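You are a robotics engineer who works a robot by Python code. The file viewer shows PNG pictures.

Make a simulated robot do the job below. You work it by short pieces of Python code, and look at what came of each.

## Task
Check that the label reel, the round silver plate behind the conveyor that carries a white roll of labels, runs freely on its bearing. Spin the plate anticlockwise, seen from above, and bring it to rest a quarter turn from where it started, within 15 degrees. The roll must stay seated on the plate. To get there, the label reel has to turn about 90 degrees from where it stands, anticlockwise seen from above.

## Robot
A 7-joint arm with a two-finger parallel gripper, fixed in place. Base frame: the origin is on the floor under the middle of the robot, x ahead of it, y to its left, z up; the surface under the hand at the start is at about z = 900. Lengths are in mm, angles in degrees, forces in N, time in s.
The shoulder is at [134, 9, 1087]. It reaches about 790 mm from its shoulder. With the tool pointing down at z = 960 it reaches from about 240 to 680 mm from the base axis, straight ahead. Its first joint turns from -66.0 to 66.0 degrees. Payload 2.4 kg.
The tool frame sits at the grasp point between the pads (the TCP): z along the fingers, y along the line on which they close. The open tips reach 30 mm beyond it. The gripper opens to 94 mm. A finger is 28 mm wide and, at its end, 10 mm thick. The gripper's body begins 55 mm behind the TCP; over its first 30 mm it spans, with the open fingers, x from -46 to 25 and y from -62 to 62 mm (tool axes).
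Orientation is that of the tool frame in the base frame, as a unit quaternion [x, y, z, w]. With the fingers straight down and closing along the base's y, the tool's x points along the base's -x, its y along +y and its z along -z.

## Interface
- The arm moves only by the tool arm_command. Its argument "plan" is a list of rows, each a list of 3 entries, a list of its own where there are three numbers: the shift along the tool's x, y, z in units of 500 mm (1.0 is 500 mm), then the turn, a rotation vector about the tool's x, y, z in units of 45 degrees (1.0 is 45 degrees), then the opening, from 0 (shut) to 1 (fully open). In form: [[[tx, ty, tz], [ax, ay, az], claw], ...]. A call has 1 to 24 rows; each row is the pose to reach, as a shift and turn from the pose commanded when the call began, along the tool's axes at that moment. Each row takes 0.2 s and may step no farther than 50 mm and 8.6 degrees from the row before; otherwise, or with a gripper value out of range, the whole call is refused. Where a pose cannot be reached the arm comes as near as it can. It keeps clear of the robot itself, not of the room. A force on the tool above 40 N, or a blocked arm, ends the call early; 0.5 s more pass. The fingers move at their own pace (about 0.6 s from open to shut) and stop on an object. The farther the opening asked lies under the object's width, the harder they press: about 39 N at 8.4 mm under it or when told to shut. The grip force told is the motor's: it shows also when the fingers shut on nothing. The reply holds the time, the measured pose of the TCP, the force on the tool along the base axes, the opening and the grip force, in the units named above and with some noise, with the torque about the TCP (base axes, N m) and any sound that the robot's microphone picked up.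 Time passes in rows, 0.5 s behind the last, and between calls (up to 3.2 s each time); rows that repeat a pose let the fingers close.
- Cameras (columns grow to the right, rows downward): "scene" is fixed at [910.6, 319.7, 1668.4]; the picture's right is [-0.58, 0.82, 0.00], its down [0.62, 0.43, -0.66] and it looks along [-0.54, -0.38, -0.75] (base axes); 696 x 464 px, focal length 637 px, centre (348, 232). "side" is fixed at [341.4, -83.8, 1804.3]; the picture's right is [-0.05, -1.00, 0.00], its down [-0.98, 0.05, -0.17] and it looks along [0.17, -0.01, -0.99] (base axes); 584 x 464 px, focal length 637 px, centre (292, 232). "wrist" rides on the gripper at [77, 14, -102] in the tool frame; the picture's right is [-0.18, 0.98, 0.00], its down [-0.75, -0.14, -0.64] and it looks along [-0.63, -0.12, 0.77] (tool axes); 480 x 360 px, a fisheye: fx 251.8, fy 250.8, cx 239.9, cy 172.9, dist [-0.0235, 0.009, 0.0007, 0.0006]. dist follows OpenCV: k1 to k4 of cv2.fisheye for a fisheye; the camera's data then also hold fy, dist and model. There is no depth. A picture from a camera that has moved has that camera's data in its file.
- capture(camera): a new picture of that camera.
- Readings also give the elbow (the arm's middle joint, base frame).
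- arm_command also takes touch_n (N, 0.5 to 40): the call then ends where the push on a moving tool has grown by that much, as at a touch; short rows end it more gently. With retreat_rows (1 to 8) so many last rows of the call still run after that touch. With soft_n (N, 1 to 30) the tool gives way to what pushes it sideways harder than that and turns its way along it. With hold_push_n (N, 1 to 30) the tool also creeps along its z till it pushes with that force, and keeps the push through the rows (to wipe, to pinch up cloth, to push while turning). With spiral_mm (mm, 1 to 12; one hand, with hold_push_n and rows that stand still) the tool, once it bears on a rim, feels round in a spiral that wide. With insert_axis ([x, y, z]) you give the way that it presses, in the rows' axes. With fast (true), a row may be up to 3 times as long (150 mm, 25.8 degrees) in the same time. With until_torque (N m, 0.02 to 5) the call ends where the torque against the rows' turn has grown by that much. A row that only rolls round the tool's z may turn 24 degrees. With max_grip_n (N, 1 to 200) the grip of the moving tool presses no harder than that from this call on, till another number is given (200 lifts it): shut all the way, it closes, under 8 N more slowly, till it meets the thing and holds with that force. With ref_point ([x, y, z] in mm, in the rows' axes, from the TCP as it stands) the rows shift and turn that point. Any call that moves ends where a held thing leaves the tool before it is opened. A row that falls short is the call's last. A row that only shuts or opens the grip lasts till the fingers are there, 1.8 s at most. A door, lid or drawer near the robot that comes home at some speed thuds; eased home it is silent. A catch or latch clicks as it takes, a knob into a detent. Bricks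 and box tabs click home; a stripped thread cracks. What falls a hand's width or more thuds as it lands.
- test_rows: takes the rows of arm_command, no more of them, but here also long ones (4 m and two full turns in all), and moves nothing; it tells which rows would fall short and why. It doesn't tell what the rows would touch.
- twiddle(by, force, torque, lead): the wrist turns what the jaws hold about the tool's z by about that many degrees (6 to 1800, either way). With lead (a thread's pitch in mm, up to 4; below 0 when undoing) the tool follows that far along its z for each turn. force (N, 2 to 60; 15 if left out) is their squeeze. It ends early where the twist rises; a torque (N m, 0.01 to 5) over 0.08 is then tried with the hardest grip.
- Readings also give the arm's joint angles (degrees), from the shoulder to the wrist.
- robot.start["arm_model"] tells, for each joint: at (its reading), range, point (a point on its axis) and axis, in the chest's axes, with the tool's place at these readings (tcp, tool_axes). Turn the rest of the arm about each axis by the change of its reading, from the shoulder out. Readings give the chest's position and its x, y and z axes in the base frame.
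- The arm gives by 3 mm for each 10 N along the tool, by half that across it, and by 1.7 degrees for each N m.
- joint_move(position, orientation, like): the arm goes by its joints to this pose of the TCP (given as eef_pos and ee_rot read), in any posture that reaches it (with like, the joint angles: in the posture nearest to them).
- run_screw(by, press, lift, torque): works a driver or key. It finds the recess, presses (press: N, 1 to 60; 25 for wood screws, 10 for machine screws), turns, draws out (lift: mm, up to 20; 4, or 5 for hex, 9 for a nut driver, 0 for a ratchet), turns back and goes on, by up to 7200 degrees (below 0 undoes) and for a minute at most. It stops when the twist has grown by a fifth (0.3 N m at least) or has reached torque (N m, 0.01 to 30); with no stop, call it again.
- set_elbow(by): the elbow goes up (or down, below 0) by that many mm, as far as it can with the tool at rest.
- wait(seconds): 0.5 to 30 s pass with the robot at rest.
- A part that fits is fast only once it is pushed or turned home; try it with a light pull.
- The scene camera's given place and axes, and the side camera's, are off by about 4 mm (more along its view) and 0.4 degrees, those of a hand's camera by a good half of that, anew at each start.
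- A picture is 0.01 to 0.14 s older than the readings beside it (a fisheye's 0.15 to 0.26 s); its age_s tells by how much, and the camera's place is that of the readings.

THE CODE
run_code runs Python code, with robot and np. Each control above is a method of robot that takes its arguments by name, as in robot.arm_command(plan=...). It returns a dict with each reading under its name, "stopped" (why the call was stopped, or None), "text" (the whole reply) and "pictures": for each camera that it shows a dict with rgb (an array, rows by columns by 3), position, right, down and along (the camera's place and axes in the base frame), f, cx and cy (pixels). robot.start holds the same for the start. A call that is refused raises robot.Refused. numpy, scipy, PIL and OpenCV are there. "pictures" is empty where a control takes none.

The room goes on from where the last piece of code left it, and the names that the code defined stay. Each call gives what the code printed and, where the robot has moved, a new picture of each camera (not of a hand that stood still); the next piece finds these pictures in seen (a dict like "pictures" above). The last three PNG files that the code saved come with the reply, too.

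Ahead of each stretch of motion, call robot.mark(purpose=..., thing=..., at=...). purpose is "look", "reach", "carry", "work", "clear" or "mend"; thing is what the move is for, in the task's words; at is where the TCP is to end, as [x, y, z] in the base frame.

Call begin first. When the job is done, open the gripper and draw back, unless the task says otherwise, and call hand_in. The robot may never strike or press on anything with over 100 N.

Request:
begin()

```text
The code runs in /workdir/runs/start0.
time_s: 0.0
eef_pos: [314.2, 202.9, 1160.8]
ee_rot: [0.0, 1.0, 0.001, 0.0]
ft_force: [0.0, -0.4, -0.9]
moment: [0.06, -0.02, 0.03]
finger_gap: 93.9
gripper_force: 0.1
joint angles: [-3.8, -43.3, -5.1, 112.4, 0.0, 72.8, 47.1]
elbow: [131.6, 6.9, 1412.3]
chest position: [0.3, -0.4, 1120.6]
chest axes: [[1.0, 0.0, 0.0], [0.0, 1.0, 0.0], [0.0, 0.0, 1.0]]
at 0 s; pictures: scene, wrist, side
```

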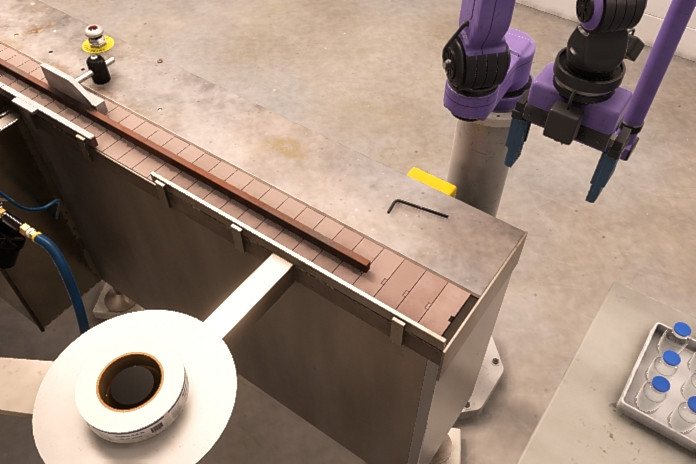

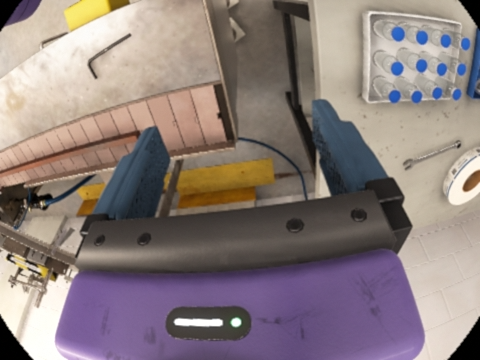

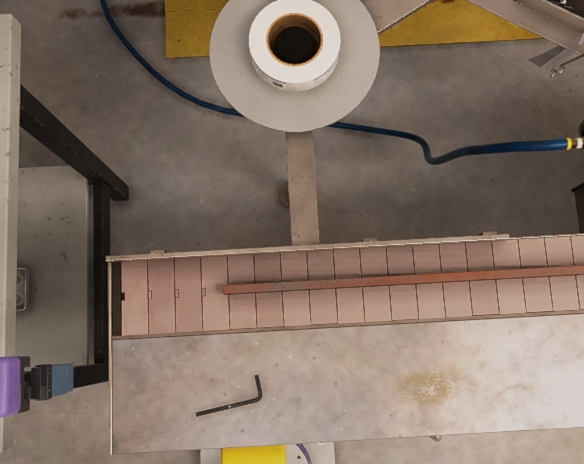

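```python
from PIL import Image
import cv2
print(robot.start.keys())
print(robot.start['arm_model'])
P=robot.start['pictures']
for k,v in P.items():
    print(k,{a:b for a,b in v.items() if a!='rgb'})
def crop(rgb,box,s,name):
    im=Image.fromarray(rgb).crop(box); im=im.resize((im.width*s,im.height*s),Image.LANCZOS); im.save(name)
crop(P['scene']['rgb'],(10,250,310,464),4,'a.png')
crop(P['side']['rgb'],(190,0,410,160),5,'b.png')
```

```text
dict_keys(['stopped', 'text', 'time_s', 'eef_pos', 'ee_rot', 'ft_force', 'moment', 'finger_gap', 'gripper_force', 'joint angles', 'elbow', 'chest position', 'chest axes', 'pictures', 'arm_model'])
{'at': [-3.78, -43.35, -5.13, 112.37, -0.01, 72.76, 47.13], 'range': [[-64.0, 64.0], [-129.0, 129.0], [-84.0, 118.0], [2.0, 147.0], [-164.0, 164.0], [-115.0, 115.0], [-172.0, 172.0]], 'point': [[0.0, 0.0, -113.0], [133.7, 8.8, -33.0], [133.7, 8.8, 0.0], [134.0, 9.1, 292.4], [195.2, 75.1, 292.2], [314.0, 203.0, 238.0], [314.0, 203.0, 175.0]], 'axis': [[0.0, 0.0, -1.0], [0.0, 0.0, -1.0], [-0.7328, 0.6804, 0.0], [-0.7328, 0.6804, 0.0], [0.6498, 0.6999, -0.2964], [-0.7329, 0.6804, -0.0001], [0.0001, -0.0001, -1.0]], 'slides': [False, False, False, False, False, False, False], 'tcp': [314.0, 203.0, 40.0], 'tool_axes': [[-1.0, 0.0001, -0.0001], [0.0001, 1.0, -0.0001], [0.0001, -0.0001, -1.0]]}
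scene {'position': array([ 910.6,  319.7, 1668.4]), 'right': array([-0.5761,  0.8174,  0.    ]), 'down': array([ 0.6168,  0.4348, -0.6561]), 'along': array([-0.5363, -0.378 , -0.7546]), 'f': 637.4, 'cx': 348.0, 'cy': 232.0, 'age_s': 0.092}
wrist {'position': array([ 237.3,  217.1, 1262.7]), 'right': array([0.1837, 0.983 , 0.0011]), 'down': array([ 0.7528, -0.1415,  0.6428]), 'along': array([ 0.6321, -0.1173, -0.7661]), 'f': 251.8, 'cx': 239.9, 'cy': 172.9, 'fy': 250.8, 'dist': array([-0.0235,  0.009 ,  0.0007,  0.0006]), 'model': 'fisheye', 'age_s': 0.156}
side {'position': array([ 341.4,  -83.8, 1804.3]), 'right': array([-0.0504, -0.9987,  0.    ]), 'down': array([-0.9839,  0.0496, -0.172 ]), 'along': array([ 0.1718, -0.0087, -0.9851]), 'f': 637.4, 'cx': 292.0, 'cy': 232.0, 'age_s': 0.058}
at 0 s; pictures: a.png, b.png
```

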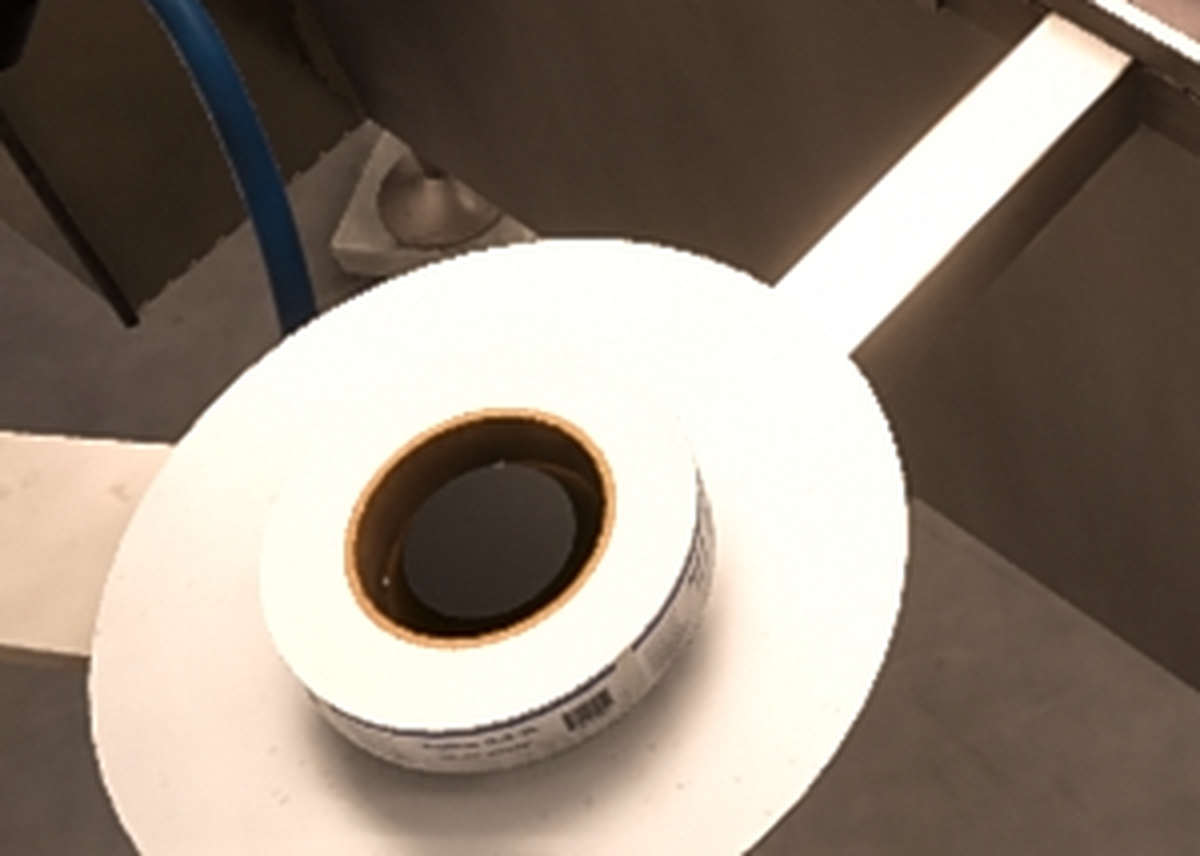

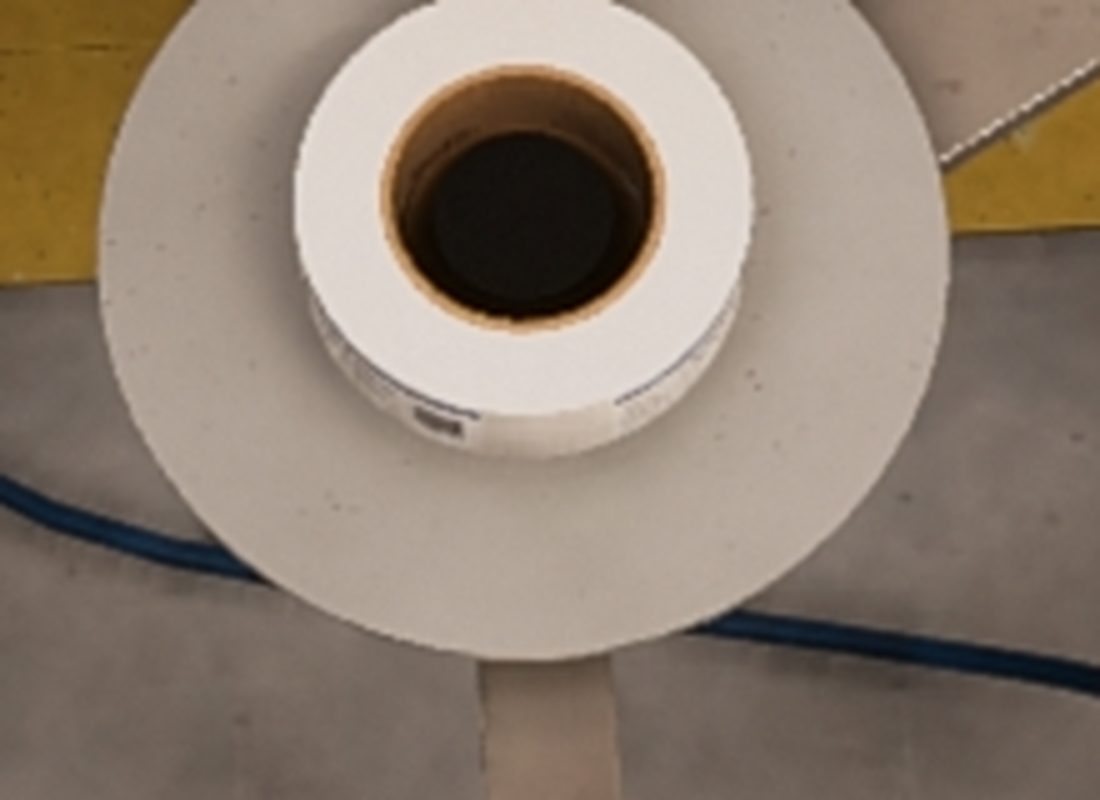

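```python
from scipy.optimize import least_squares
from scipy.ndimage import map_coordinates, gaussian_filter
def stack(cam,n=12):
    r=[]
    for i in range(n):
        c=robot.capture(camera=cam); r.append(c['pictures'][cam]['rgb'].astype(float))
    d=dict(c['pictures'][cam]); d['rgb']=np.mean(r,0); return d
S0=stack('side'); C0=stack('scene')
def proj(c,X):
    d=np.atleast_2d(X)-c['position']
    x,y,z=d@c['right'],d@c['down'],d@c['along']
    if c.get('model')=='fisheye':
        r=np.hypot(x,y); th=np.arctan2(r,z); k=c['dist']
        td=th*(1+k[0]*th**2+k[1]*th**4+k[2]*th**6+k[3]*th**8)
        return np.c_[c['cx']+c['f']*td*x/r,c['cy']+c['fy']*td*y/r]
    return np.c_[c['cx']+c['f']*x/z,c['cy']+c['f']*y/z]
def ray(c,u):
    u=np.atleast_2d(np.array(u,float))
    x=(u[:,0]-c['cx'])/c['f']; y=(u[:,1]-c['cy'])/c.get('fy',c['f']); z=np.ones_like(x)
    if c.get('model')=='fisheye':
        td=np.hypot(x,y); th=td.copy(); k=c['dist']
        for i in range(30): th=td/(1+k[0]*th**2+k[1]*th**4+k[2]*th**6+k[3]*th**8)
        x,y,z=x/td*np.sin(th),y/td*np.sin(th),np.cos(th)
    d=x[:,None]*c['right']+y[:,None]*c['down']+z[:,None]*c['along']
    return d/np.linalg.norm(d,axis=1)[:,None]
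def onz(c,u,z):
    d=ray(c,u); return c['position']+d*((z-c['position'][2])/d[:,2])[:,None]
def tri(a,u,b,v):
    d=ray(a,u)[0];e=ray(b,v)[0]
    t=np.linalg.lstsq(np.c_[d,-e],b['position']-a['position'],rcond=None)[0]
    p=a['position']+t[0]*d;q=b['position']+t[1]*e
    return (p+q)/2,np.linalg.norm(p-q)
print('core',tri(S0,(190+523/5-.5,197/5-.5),C0,(10+480/4-.5,250+528/4-.5)))
print('corner',tri(S0,(112,453),C0,(526,233)))
print('corner2',tri(S0,(107,257),C0,(445,341)))
print('hex',tri(S0,(197,415),C0,(447,216)))
print('arm',tri(S0,(292,245),C0,(293,265)))
def circ(p,a): return np.c_[p[0]+p[3]*np.cos(a),p[1]+p[3]*np.sin(a),np.full(len(a),p[2])]
us=np.array([(98,260),(108,150),(140,65),(190,2),(115,385),(165,495),(300,602),(400,642),(530,661),(650,645),(800,565),(880,470),(935,350),(950,250),(925,110),(860,3)])/5+[190-.5,-.5]
uc=np.array([(140,854),(100,760),(89,680),(110,560),(172,444),(250,365),(380,281),(480,250),(600,238),(700,255),(770,287),(852,356),(895,440),(910,520),(895,620),(850,720),(800,792),(745,853)])/4+[10-.5,250-.5]
def fit(obs,p0):
    def f(p): return np.concatenate([np.linalg.norm(onz(c,u,p[2])[:,:2]-p[:2],axis=1)-p[3] for c,u in obs])
    r=least_squares(f,p0); return r.x,np.std(r.fun)
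print(fit([(S0,us),(C0,uc)],[750,-100,950,120]))
us2=np.array([(295,200),(320,90),(380,28),(680,40),(740,130),(753,210),(725,305),(620,395),(540,414),(470,410),(380,370),(320,300)])/5+[190-.5,-.5]
uc2=np.array([(260,580),(280,660),(340,712),(430,730),(520,715),(610,665),(670,595),(698,510),(690,440)])/4+[10-.5,250-.5]
print(fit([(S0,us2),(C0,uc2)],[750,-100,990,60]))
g=S0['rgb'].mean(2); h=g-gaussian_filter(g,3)
crop(np.clip(128+h*12,0,255).astype(np.uint8),(190,0,410,160),5,'b.png')
crop(S0['rgb'].astype(np.uint8),(0,0,584,464),2,'c.png')
crop(C0['rgb'].astype(np.uint8),(0,0,696,464),2,'a.png')
```

```text
core (array([ 761.37755813, -107.92598606,  970.01903054]), np.float64(0.0867636631773897))
corner (array([206.96304837, 167.85003503, 903.60563084]), np.float64(2.630944503322967))
corner2 (array([470.78768361, 166.35672998, 931.7837015 ]), np.float64(2.550058221780551))
hex (array([251.91878561,  50.11295801, 909.82562942]), np.float64(0.9854119307738403))
arm (array([476.86608889, -89.22766547, 914.41131732]), np.float64(3.709628015605576))
(array([ 760.22998789, -107.72959713,  941.40209694,  124.08624761]), np.float64(0.9646577008343))
(array([ 760.81759906, -107.67398793,  971.33381611,   64.75085993]), np.float64(0.4286522443725397))
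at 0 s; pictures: b.png, c.png, a.png
```

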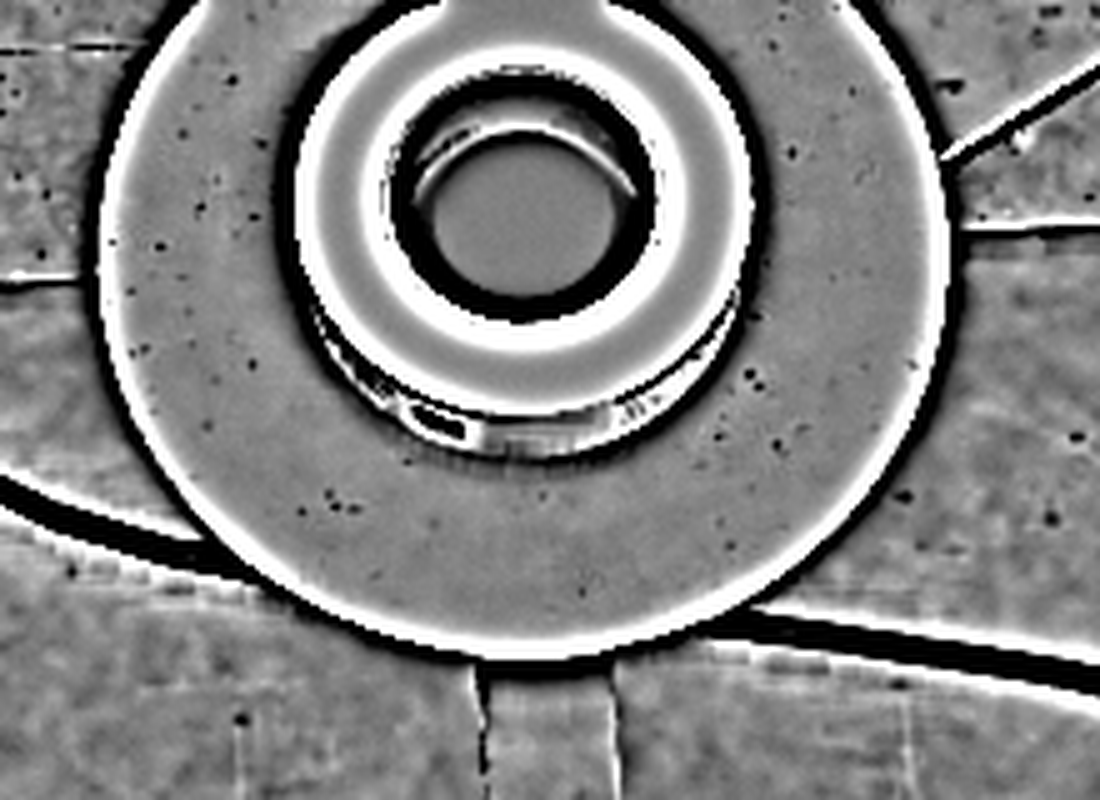

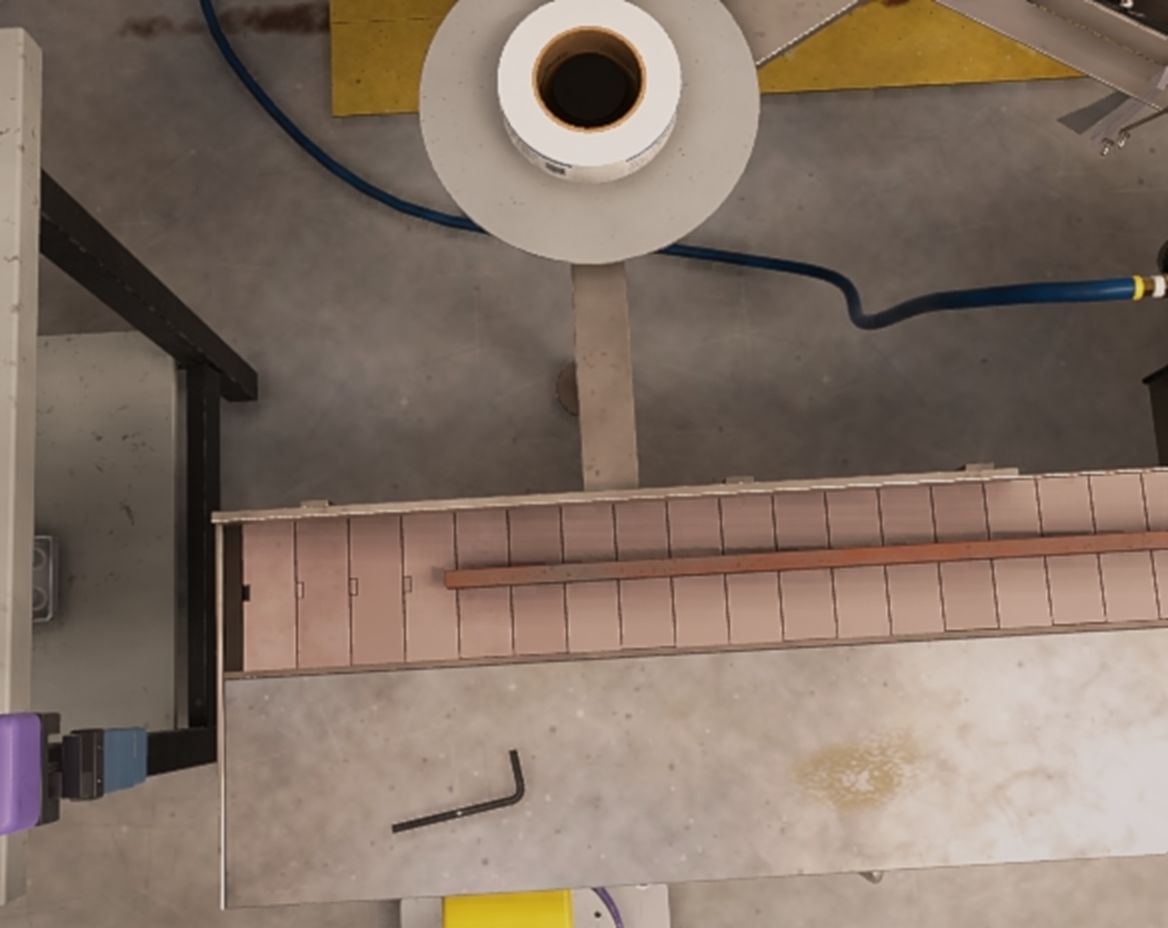

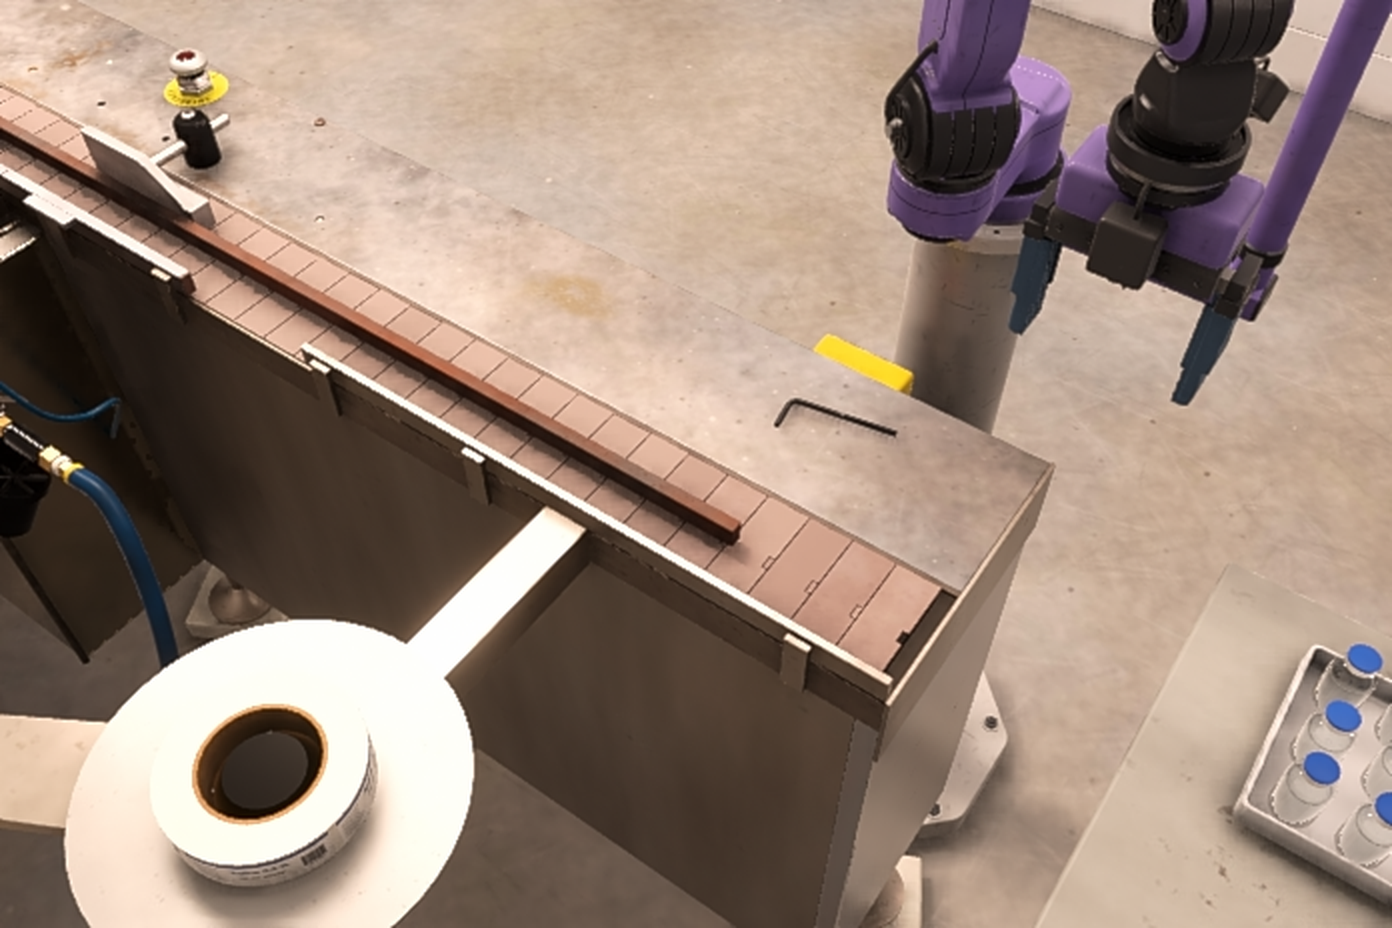

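```python
from scipy.spatial.transform import Rotation as R, Slerp
CEN=np.array([760.5,-107.7]); ZP=941.
def pose(phi,r,ztip,t=25):
    a=np.radians(phi);t=np.radians(t)
    u=np.array([np.cos(a),np.sin(a),0]);ez=np.array([0,0,1.])
    z=-np.sin(t)*u-np.cos(t)*ez; x=np.cos(t)*u-np.sin(t)*ez; y=np.cross(z,x)
    tip=np.r_[CEN,ztip]+r*u
    return tip-30*z,R.from_matrix(np.c_[x,y,z])
def rows(p0,R0,ps,g):
    g=np.broadcast_to(g,len(ps))
    return [[(R0.inv().apply(p-p0)/500).tolist(),(np.degrees((R0.inv()*q).as_rotvec())/45).tolist(),float(gg)] for (p,q),gg in zip(ps,g)]
p0=np.array(robot.start['eef_pos']);R0=R.from_quat(robot.start['ee_rot'])
for t in (20,25,30):
    ps=[pose(127,96,ZP+30,t)]+[pose(a,96,ZP,t) for a in np.linspace(127,227,11)]+[pose(217,96,ZP+50,t)]
    print(t,robot.test_rows(plan=rows(p0,R0,ps,0))['text'])
crop(C0['rgb'].astype(np.uint8),(430,0,696,220),4,'a.png')
crop(P['wrist']['rgb'],(0,0,480,360),2,'b.png')
```

```text
20 every row is in reach
25 every row is in reach
30 every row is in reach
at 0 s; pictures: scene, wrist, side, a.png, b.png
```

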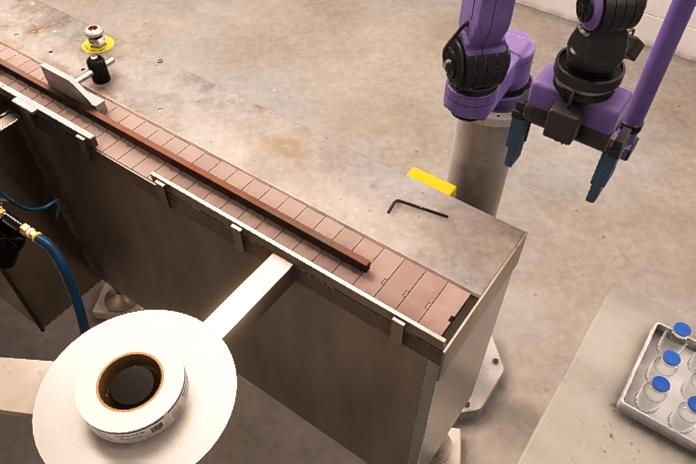

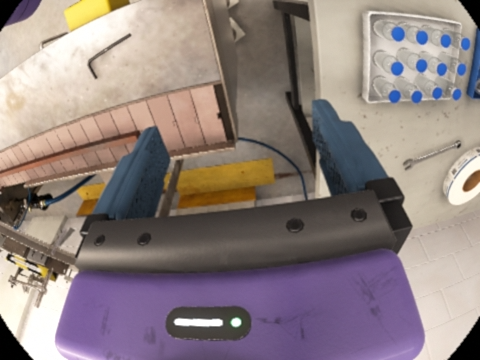

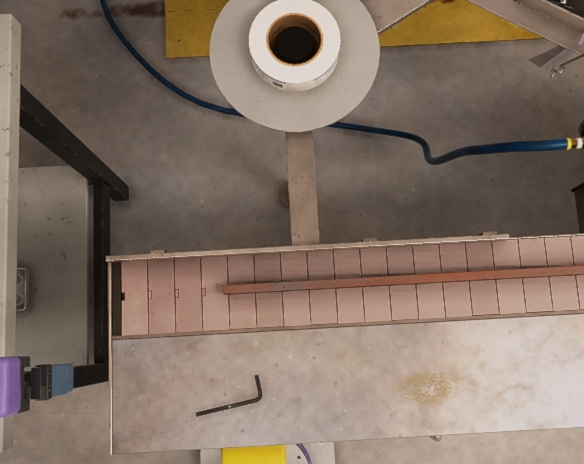

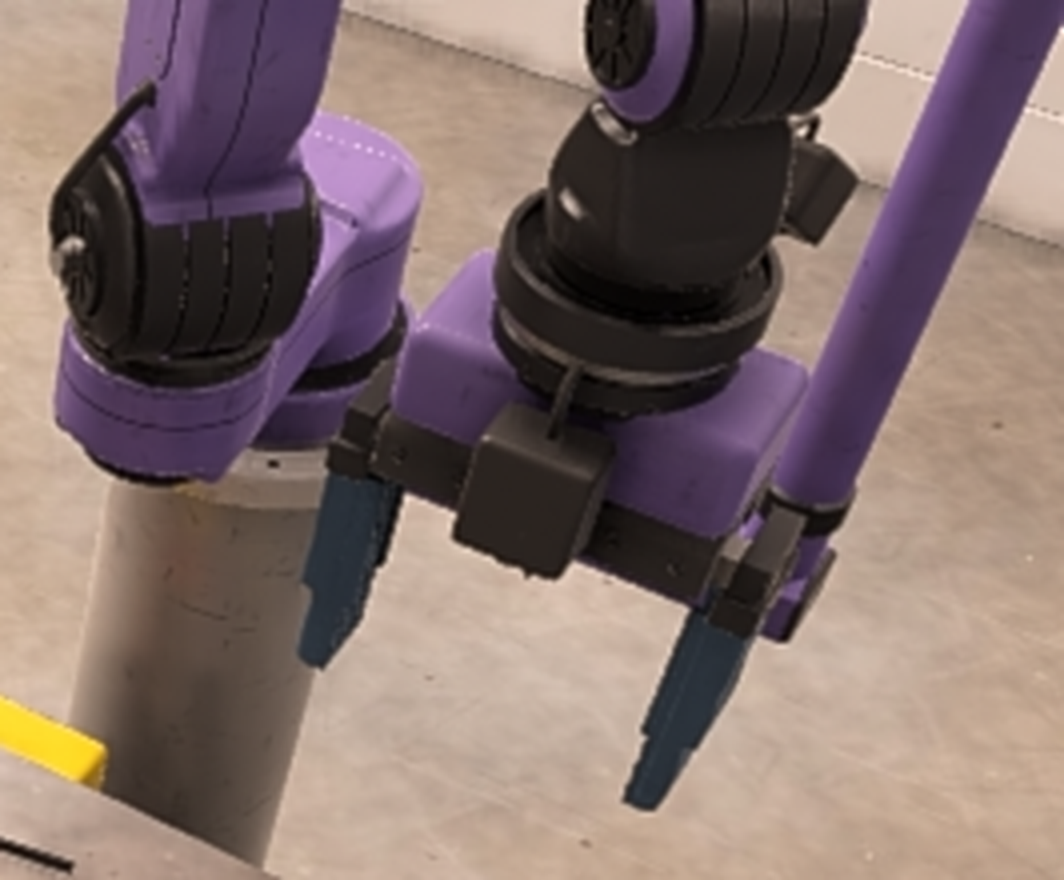

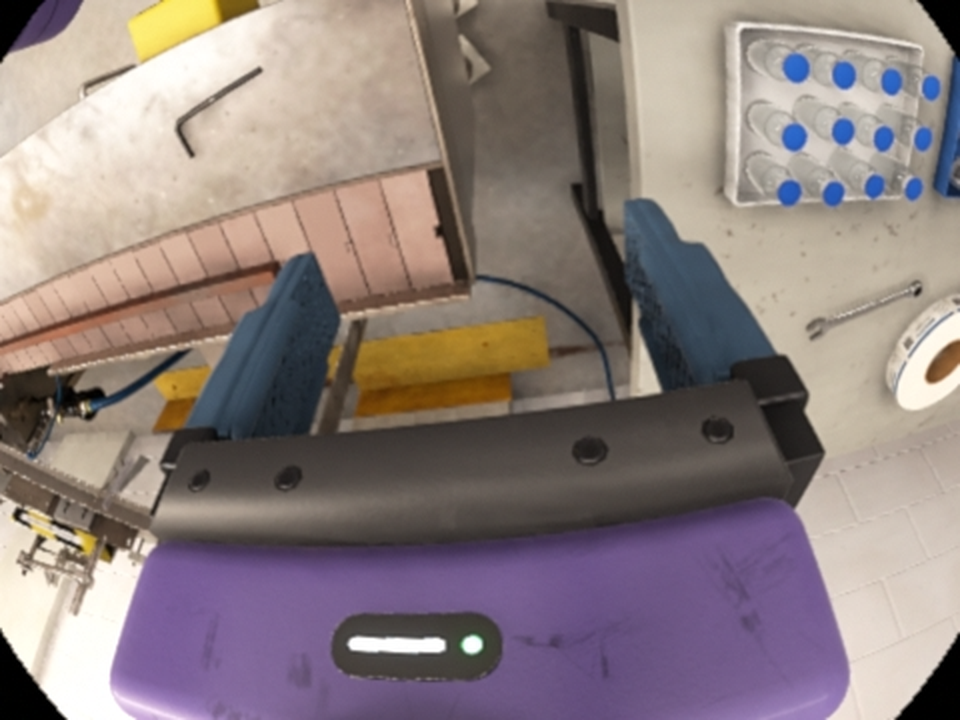

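```python
def glide(a,b,n):
    s=np.linspace(0,1,n+1)[1:]; s=s*s*(3-2*s)
    sl=Slerp([0,1],R.concatenate([a[1],b[1]]))
    return [(a[0]+(b[0]-a[0])*k,sl(k)) for k in s],s
H=pose(127,97,ZP+24)
ps,s=glide((p0,R0),H,16)
ps=[(p+np.array([0,0,100*k*(1-k)]),q) for (p,q),k in zip(ps,s)]
robot.mark(purpose='reach',thing='label reel plate',at=pose(127,97,ZP+3)[0].tolist())
r=robot.arm_command(plan=rows(p0,R0,ps,np.clip(1-1.5*s,0,1)))
print(r['text'],H[0],H[1].as_quat())
```

```text
time_s: 3.7
eef_pos: [694.7, -21.7, 991.8]
ee_rot: [0.434, 0.874, -0.099, 0.194]
ft_force: [-0.8, -0.5, -0.3]
moment: [0.02, 0.05, 0.02]
finger_gap: 0.0
gripper_force: 30.1
joint angles: [3.8, -9.9, 56.6, 57.9, -26.6, 55.1, 72.4]
elbow: [391.8, 18.7, 1259.5]
joints allow a turn about the tool's z of: [100.0, -240.0]
chest position: [0.3, -0.4, 1120.6]
chest axes: [[1.0, 0.0, 0.0], [0.0, 1.0, 0.0], [0.0, 0.0, 1.0]] [694.49380219 -20.10681699 992.18923361] [ 0.43562114  0.87372084 -0.09657488  0.19369925]
at 4 s; pictures: scene, wrist, side
```

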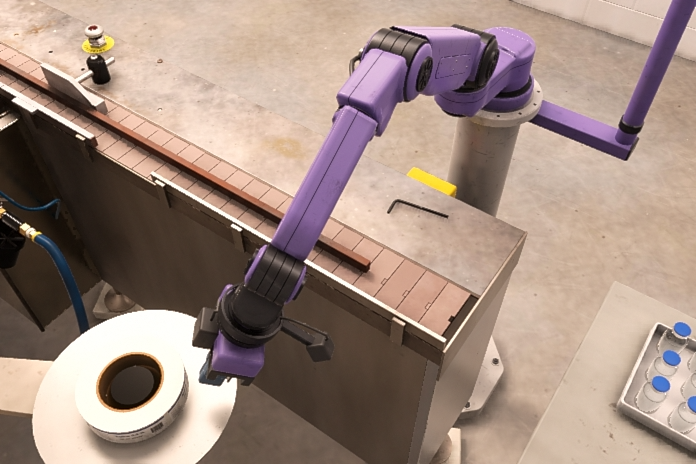

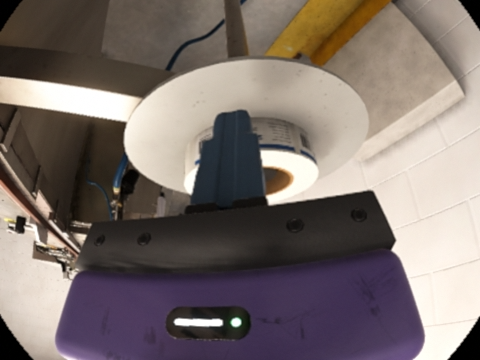

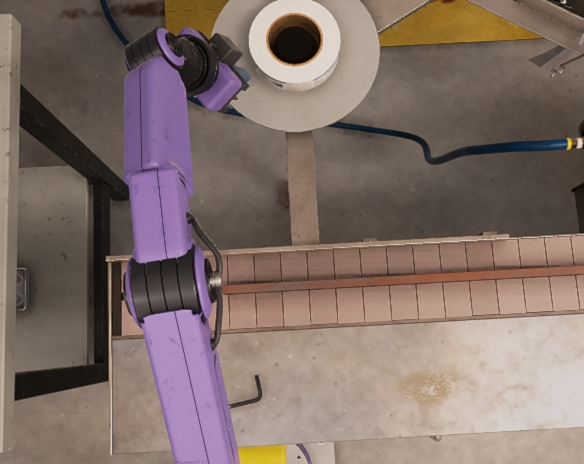

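```python
W1=stack('wrist',8)
def over(c,box,s,name,cs):
    im=np.array(Image.fromarray(c['rgb'].astype(np.uint8)).crop(box).resize(((box[2]-box[0])*s,(box[3]-box[1])*s),Image.LANCZOS))
    for X in cs:
        for u in proj(c,X):
            cv2.circle(im,(int((u[0]+.5-box[0])*s),int((u[1]+.5-box[1])*s)),2,(255,0,0),-1)
    Image.fromarray(im).save(name)
A=np.radians(np.arange(0,360,6))
over(W1,(100,30,400,230),4,'a.png',[circ([*CEN,ZP,124],A),circ([*CEN,971,64.75],A),np.array(r['eef_pos'])+R.from_quat(r['ee_rot']).apply([0,0,30])])
```

```text
at 4 s; pictures: a.png
```

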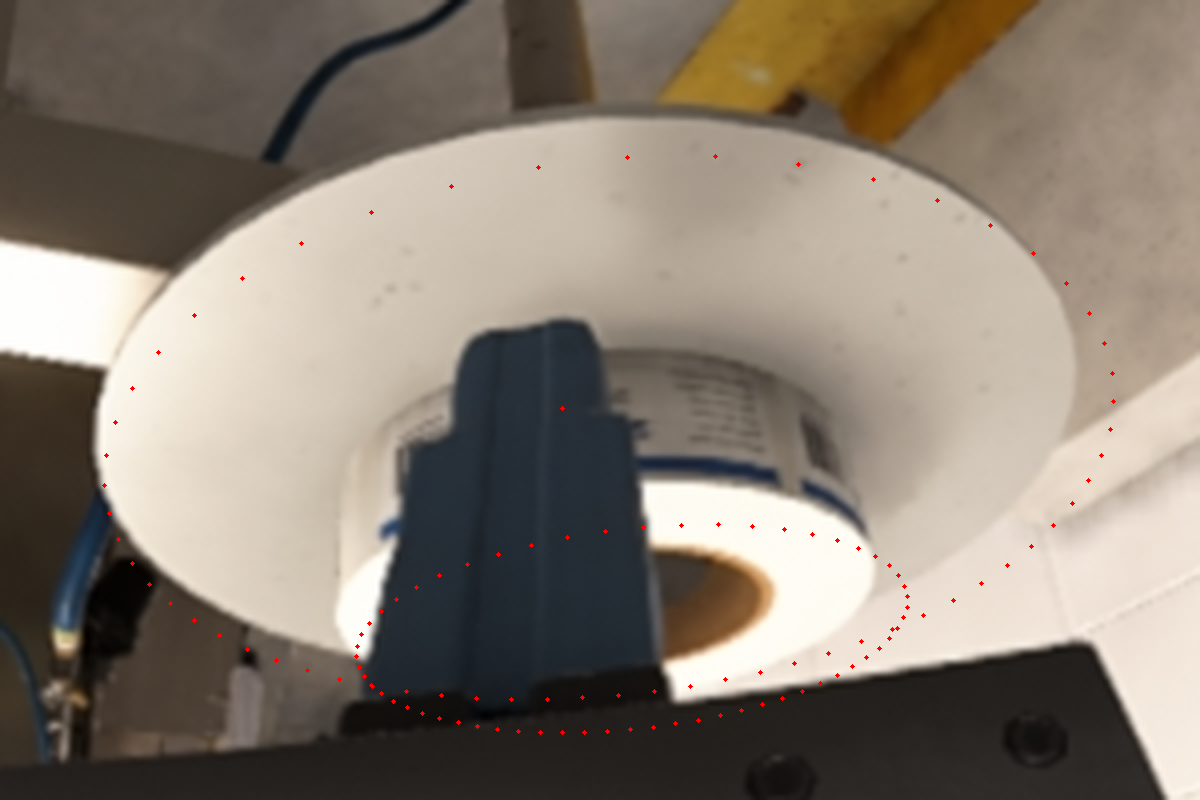

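```python
uw=np.array([(97,440),(110,365),(170,277),(230,226),(300,184),(400,149),(510,124),(620,115),(720,118),(820,133),(900,160),(980,206),(1045,275),(1075,360),(1060,435),(1015,505),(105,495),(155,560),(240,615),(330,648)])/4+[100-.5,30-.5]
uw2=np.array([(337,610),(352,570),(385,540),(645,479),(710,477),(780,488),(840,515),(872,560),(865,600),(820,650),(770,678),(345,645)])/4+[100-.5,30-.5]
for u,rad in((uw,124),(uw,125),(uw2,65)):
    f=lambda p: (np.linalg.norm(onz(W1,u,p[2])[:,:2]-p[:2],axis=1)-rad)
    q=least_squares(f,[760,-107,940]);print(rad,q.x,q.fun.round(1))
for z in (925,930,935,941):
  for n,c,u in(('side',S0,us),('scene',C0,uc),('wrist',W1,uw)):
    f=lambda p: (np.linalg.norm(onz(c,u,z)[:,:2]-p[:2],axis=1)-p[2])
    q=least_squares(f,[760,-107,124]);print(z,n,q.x.round(1),q.fun.std().round(2))
print(W1['position'],np.array(r['eef_pos'])+R.from_quat(r['ee_rot']).apply([77,14,-102]))
print(robot.capture(camera='side')['text'])
```

```text
124 [ 756.58712362 -111.26030964  928.51731391] [-0.5  0.1  0.5  0.8  1.   0.  -0.2 -0.6 -0.5  0.1  0.  -0.2 -0.7 -0.4
 -0.3  1.4  0.5 -0.6 -0.9  0.4]
125 [ 757.54750365 -112.78660245  927.5214858 ] [-0.5  0.1  0.5  0.8  1.   0.  -0.2 -0.6 -0.5  0.1  0.  -0.2 -0.7 -0.4
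 -0.3  1.4  0.5 -0.6 -0.9  0.4]
65 [ 752.98972443 -105.33126022  965.11819564] [-2.   0.3  1.9  1.   2.   1.3 -0.7 -3.2 -3.8  0.2  4.4 -2.5]
925 side [ 768.1 -107.9  126.8] 1.07
925 scene [ 756.9 -117.7  126.5] 0.68
925 wrist [ 760.  -116.6  127.5] 0.61
930 side [ 765.7 -107.8  126.1] 1.07
930 scene [ 757.9 -114.7  125.7] 0.68
930 wrist [ 755.2 -109.   122.5] 0.58
935 side [ 763.2 -107.7  125.3] 1.06
935 scene [ 758.9 -111.8  124.8] 0.67
935 wrist [ 750.3 -101.3  117.5] 0.56
941 side [ 760.3 -107.5  124.5] 1.06
941 scene [ 760.2 -108.3  123.8] 0.67
941 wrist [744.5 -92.1 111.5] 0.53
[ 637.5   78.  1052. ] [ 637.84369156   77.06388885 1051.31516152]
taken
at 4 s; pictures: none, as the robot has not moved
```

```python
dz=np.r_[5,10,15,19,22,23+np.arange(19)]
robot.mark(purpose='reach',thing='label reel plate',at=(H[0]-[0,0,31]).tolist())
r=robot.arm_command(plan=rows(H[0],H[1],[(H[0]-[0,0,d],H[1]) for d in dz],0),touch_n=2.5)
print(r['text'],r['stopped'])
print(np.array(r['eef_pos'])+R.from_quat(r['ee_rot']).apply([0,0,30]))
```

```text
time_s: 7.2
eef_pos: [695.2, -20.9, 962.5]
ee_rot: [0.433, 0.874, -0.098, 0.194]
ft_force: [0.0, -0.2, 1.2]
moment: [-0.03, 0.03, 0.01]
finger_gap: 0.0
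gripper_force: 29.8
joint angles: [3.6, -9.9, 59.2, 59.1, -27.8, 51.7, 74.5]
elbow: [395.7, 19.2, 1246.2]
joints allow a turn about the tool's z of: [100.0, -240.0]
chest position: [0.3, -0.4, 1120.6]
chest axes: [[1.0, 0.0, 0.0], [0.0, 1.0, 0.0], [0.0, 0.0, 1.0]]
stopped in row 15: the force on the tool changed by as much as was asked; the commanded pose now lies on the row's line, as far along as the tool got stopped in row 15: the force on the tool changed by as much as was asked; the commanded pose now lies on the row's line, as far along as the tool got
[702.83797498 -31.09345988 935.33835951]
at 7 s; pictures: scene, wrist, side
```

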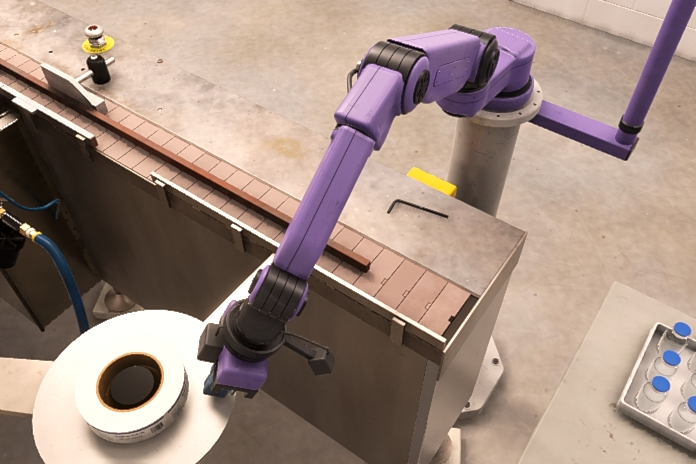

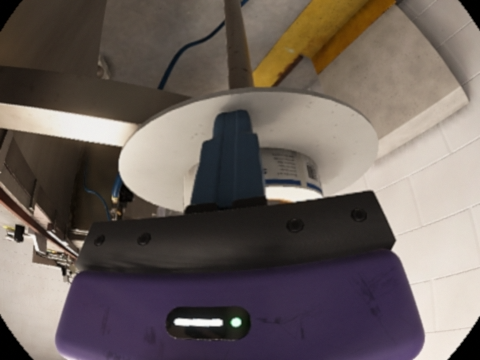

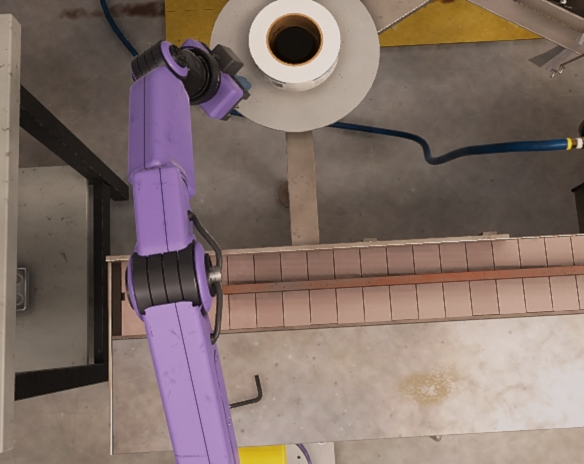

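```python
W2=stack('wrist',8);S2=stack('side');C2=stack('scene')
over(W2,(100,50,400,230),4,'a.png',[circ([756,-110,930,123.5],A)])
def polar(c,cen,z,rr=np.arange(72,118,.5),aa=np.arange(0,360,.25)):
    a,rad=np.meshgrid(np.radians(aa),rr)
    X=np.c_[cen[0]+(rad*np.cos(a)).ravel(),cen[1]+(rad*np.sin(a)).ravel(),np.full(a.size,z)]
    u=proj(c,X); g=c['rgb'].mean(2)
    from scipy.ndimage import median_filter
    h=g-median_filter(g,5)
    return map_coordinates(h,[u[:,1],u[:,0]],order=1,cval=0).reshape(a.shape)
def ang(a,b):
    a=np.clip(-a-1,0,12);b=np.clip(-b-1,0,12);a=a-a.mean();b=b-b.mean()
    cc=np.fft.irfft(np.fft.rfft(b,axis=1)*np.conj(np.fft.rfft(a,axis=1)),axis=1).sum(0)/np.sqrt((a*a).sum()*(b*b).sum())
    from scipy.signal import find_peaks
    cc=np.roll(cc,720);pk=find_peaks(cc)[0];pk=pk[np.argsort(-cc[pk])][:4]
    return [((k-720)*.25,round(cc[k],3)) for k in pk]
pa=polar(S0,CEN,ZP);pb=polar(S2,CEN,ZP)
pb[:,100*4:165*4]=0
print(ang(pa,pb))
Image.fromarray(np.clip(180+np.vstack([pa,pb])*15,0,255).astype(np.uint8)).save('b.png')
```

```text
[(np.float64(0.0), np.float64(0.812)), (np.float64(-56.25), np.float64(0.063)), (np.float64(-13.5), np.float64(0.063)), (np.float64(55.5), np.float64(0.061))]
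at 7 s; pictures: a.png, b.png
```

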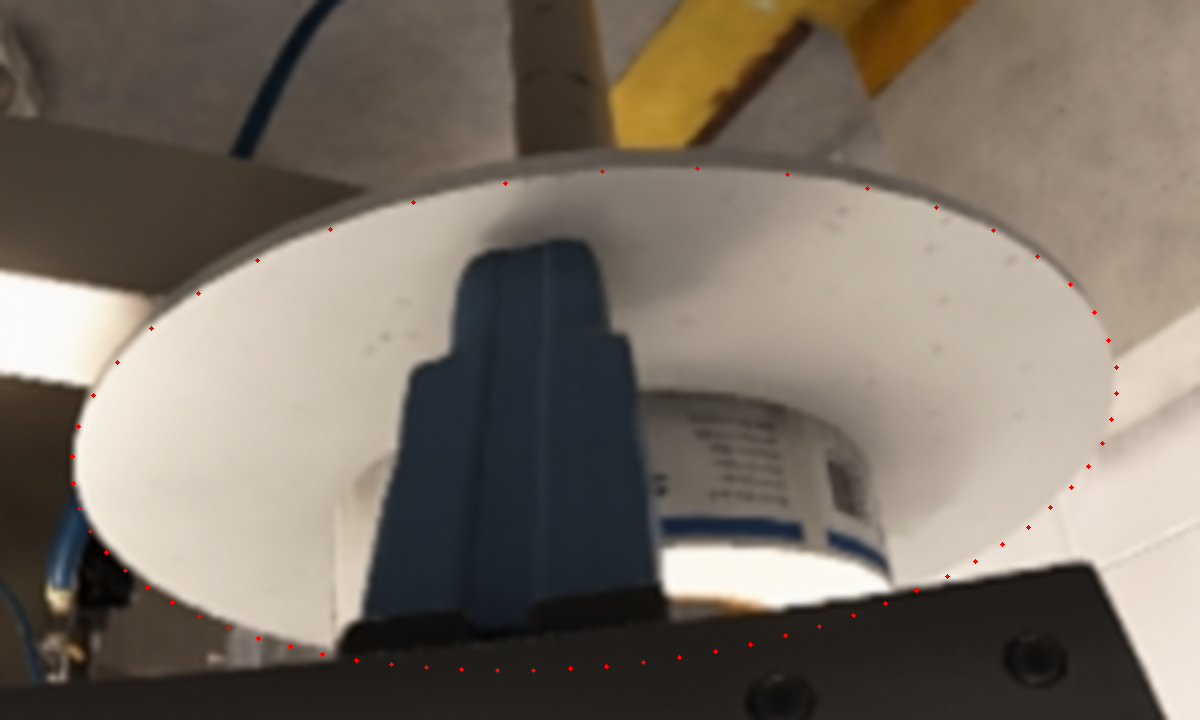

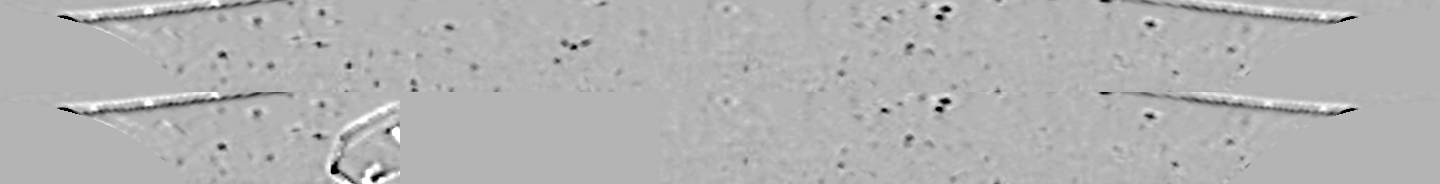

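```python
c3=np.array([757,-110.5,0]); pc=np.r_[H[0][:2],962.5]
s=np.linspace(0,1,22)[1:]; s=np.r_[0,0,s*s*(3-2*s),1]
ps=[]
for k in s:
    q=R.from_euler('z',90*k,degrees=True); ps.append((c3+q.apply(pc-c3),q*H[1]))
plan=rows(pc,H[1],ps,0)
t=robot.test_rows(plan=plan)['text'];print(t)
if 'every row is in reach' in t:
    robot.mark(purpose='work',thing='label reel plate',at=ps[-1][0].tolist())
    r=robot.arm_command(plan=plan,hold_push_n=5)
    print(r['text'],ps[-1][0],ps[-1][1].as_quat())
    W3=stack('wrist',8);S3=stack('side');C3=stack('scene')
    over(W3,(100,50,400,230),4,'a.png',[circ([756,-110,930,123.5],A)])
    rr=np.arange(76,118,.5)
    pa=polar(S0,CEN,ZP,rr);pb=polar(S3,CEN,ZP,rr)
    Image.fromarray(np.clip(180+np.vstack([np.roll(pa,360,1),pb])*15,0,255).astype(np.uint8)).save('b.png')
```

```text
every row is in reach
time_s: 12.2
eef_pos: [669.0, -174.8, 963.5]
ee_rot: [-0.31, 0.925, 0.065, 0.207]
ft_force: [2.8, 1.6, 6.4]
moment: [0.04, -0.05, -0.01]
finger_gap: 0.0
gripper_force: 30.5
joint angles: [41.6, -26.6, 60.7, 56.0, 25.6, 49.9, -66.5]
elbow: [358.3, -154.9, 1237.5]
joints allow a turn about the tool's z of: [250.0, -110.0]
chest position: [0.2, -0.3, 1120.6]
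chest axes: [[1.0, 0.0, 0.0001], [0.0, 1.0, -0.0001], [-0.0001, 0.0001, 1.0]] [ 666.60681699 -173.00619781  962.5       ] [-0.30978327  0.9258446   0.0686773   0.20525481]
at 12 s; pictures: scene, wrist, side, a.png, b.png
```

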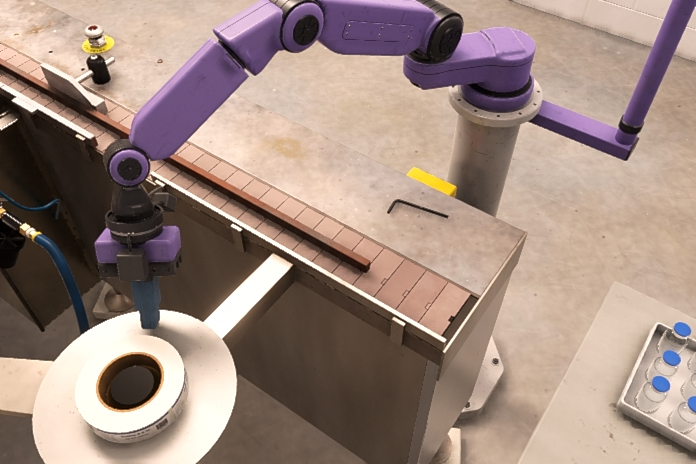

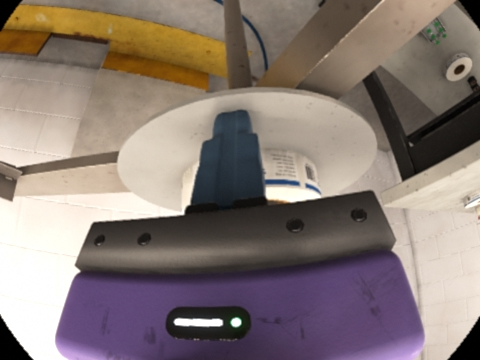

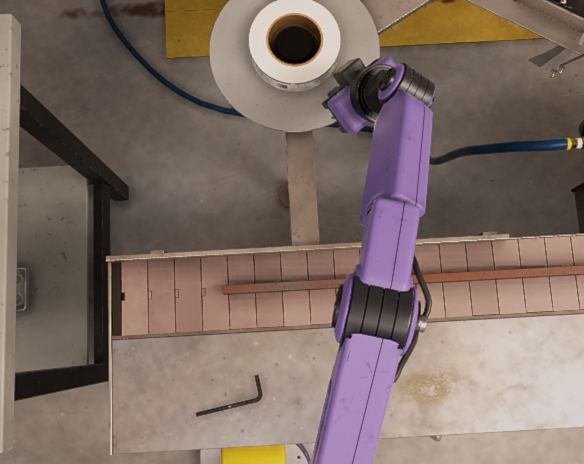

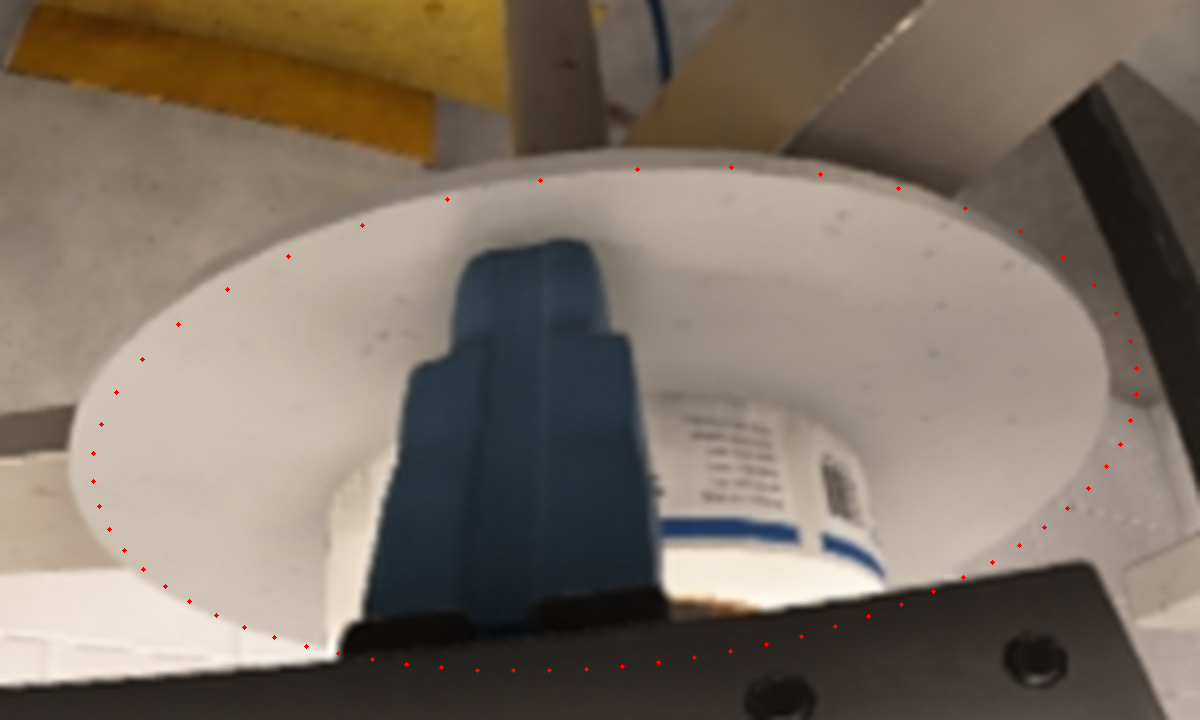

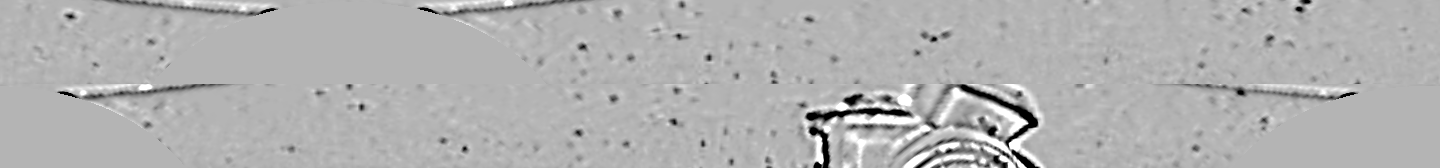

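```python
pe,Re=ps[-1]
off=[(0,0,1),(0,0,2),(0,0,3.5),(0,0,6),(0,0,12),(-3,0,26),(-12,0,50),(-30,0,78),(-55,0,103),(-80,0,121),(-95,0,128),(-100,0,130)]
g=[0,0,0,0,0,0,.2,.5,.8,1,1,1]
robot.mark(purpose='clear',thing='label reel plate',at=(pe+off[-1]).tolist())
r=robot.arm_command(plan=rows(pe,Re,[(pe+np.array(o),Re) for o in off],g))
print(r['text'])
def meas():
    S=stack('side');pa=polar(S0,CEN,ZP,rr);pb=polar(S,CEN,ZP,rr)
    for p in(pa,pb):
        p[:22,:65*4]=0;p[:22,290*4:]=0
    return S,ang(pa,pb),pa,pb
S4,a,pa,pb=meas();print(a)
robot.wait(seconds=2)
S5,a,pa,pb=meas();print(a)
Image.fromarray(np.clip(180+np.vstack([np.roll(pa,360,1),pb])*15,0,255).astype(np.uint8)).save('b.png')
C5=stack('scene')
im=np.vstack([np.hstack([S0['rgb'][:150,180:410],S5['rgb'][:150,180:410]]),np.hstack([C0['rgb'][300:,20:250],C5['rgb'][300:,20:250]])]).astype(np.uint8)
crop(im,(0,0,460,314),3,'a.png')
```

```text
time_s: 15.0
eef_pos: [566.3, -174.0, 1087.8]
ee_rot: [-0.309, 0.926, 0.069, 0.204]
ft_force: [-0.5, -0.1, -0.4]
moment: [0.02, 0.02, -0.04]
finger_gap: 93.8
gripper_force: 0.1
joint angles: [49.6, -33.2, 31.8, 82.3, 25.0, 53.2, -66.2]
elbow: [252.5, -150.8, 1351.0]
joints allow a turn about the tool's z of: [250.0, -110.0]
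chest position: [0.3, -0.4, 1120.6]
chest axes: [[1.0, 0.0, 0.0], [0.0, 1.0, 0.0], [0.0, 0.0, 1.0]]
[(np.float64(88.5), np.float64(0.518)), (np.float64(25.0), np.float64(0.084)), (np.float64(-59.0), np.float64(0.059)), (np.float64(4.25), np.float64(0.056))]
[(np.float64(88.5), np.float64(0.518)), (np.float64(25.0), np.float64(0.083)), (np.float64(-59.0), np.float64(0.058)), (np.float64(4.25), np.float64(0.055))]
at 17 s; pictures: scene, wrist, side, b.png, a.png
```

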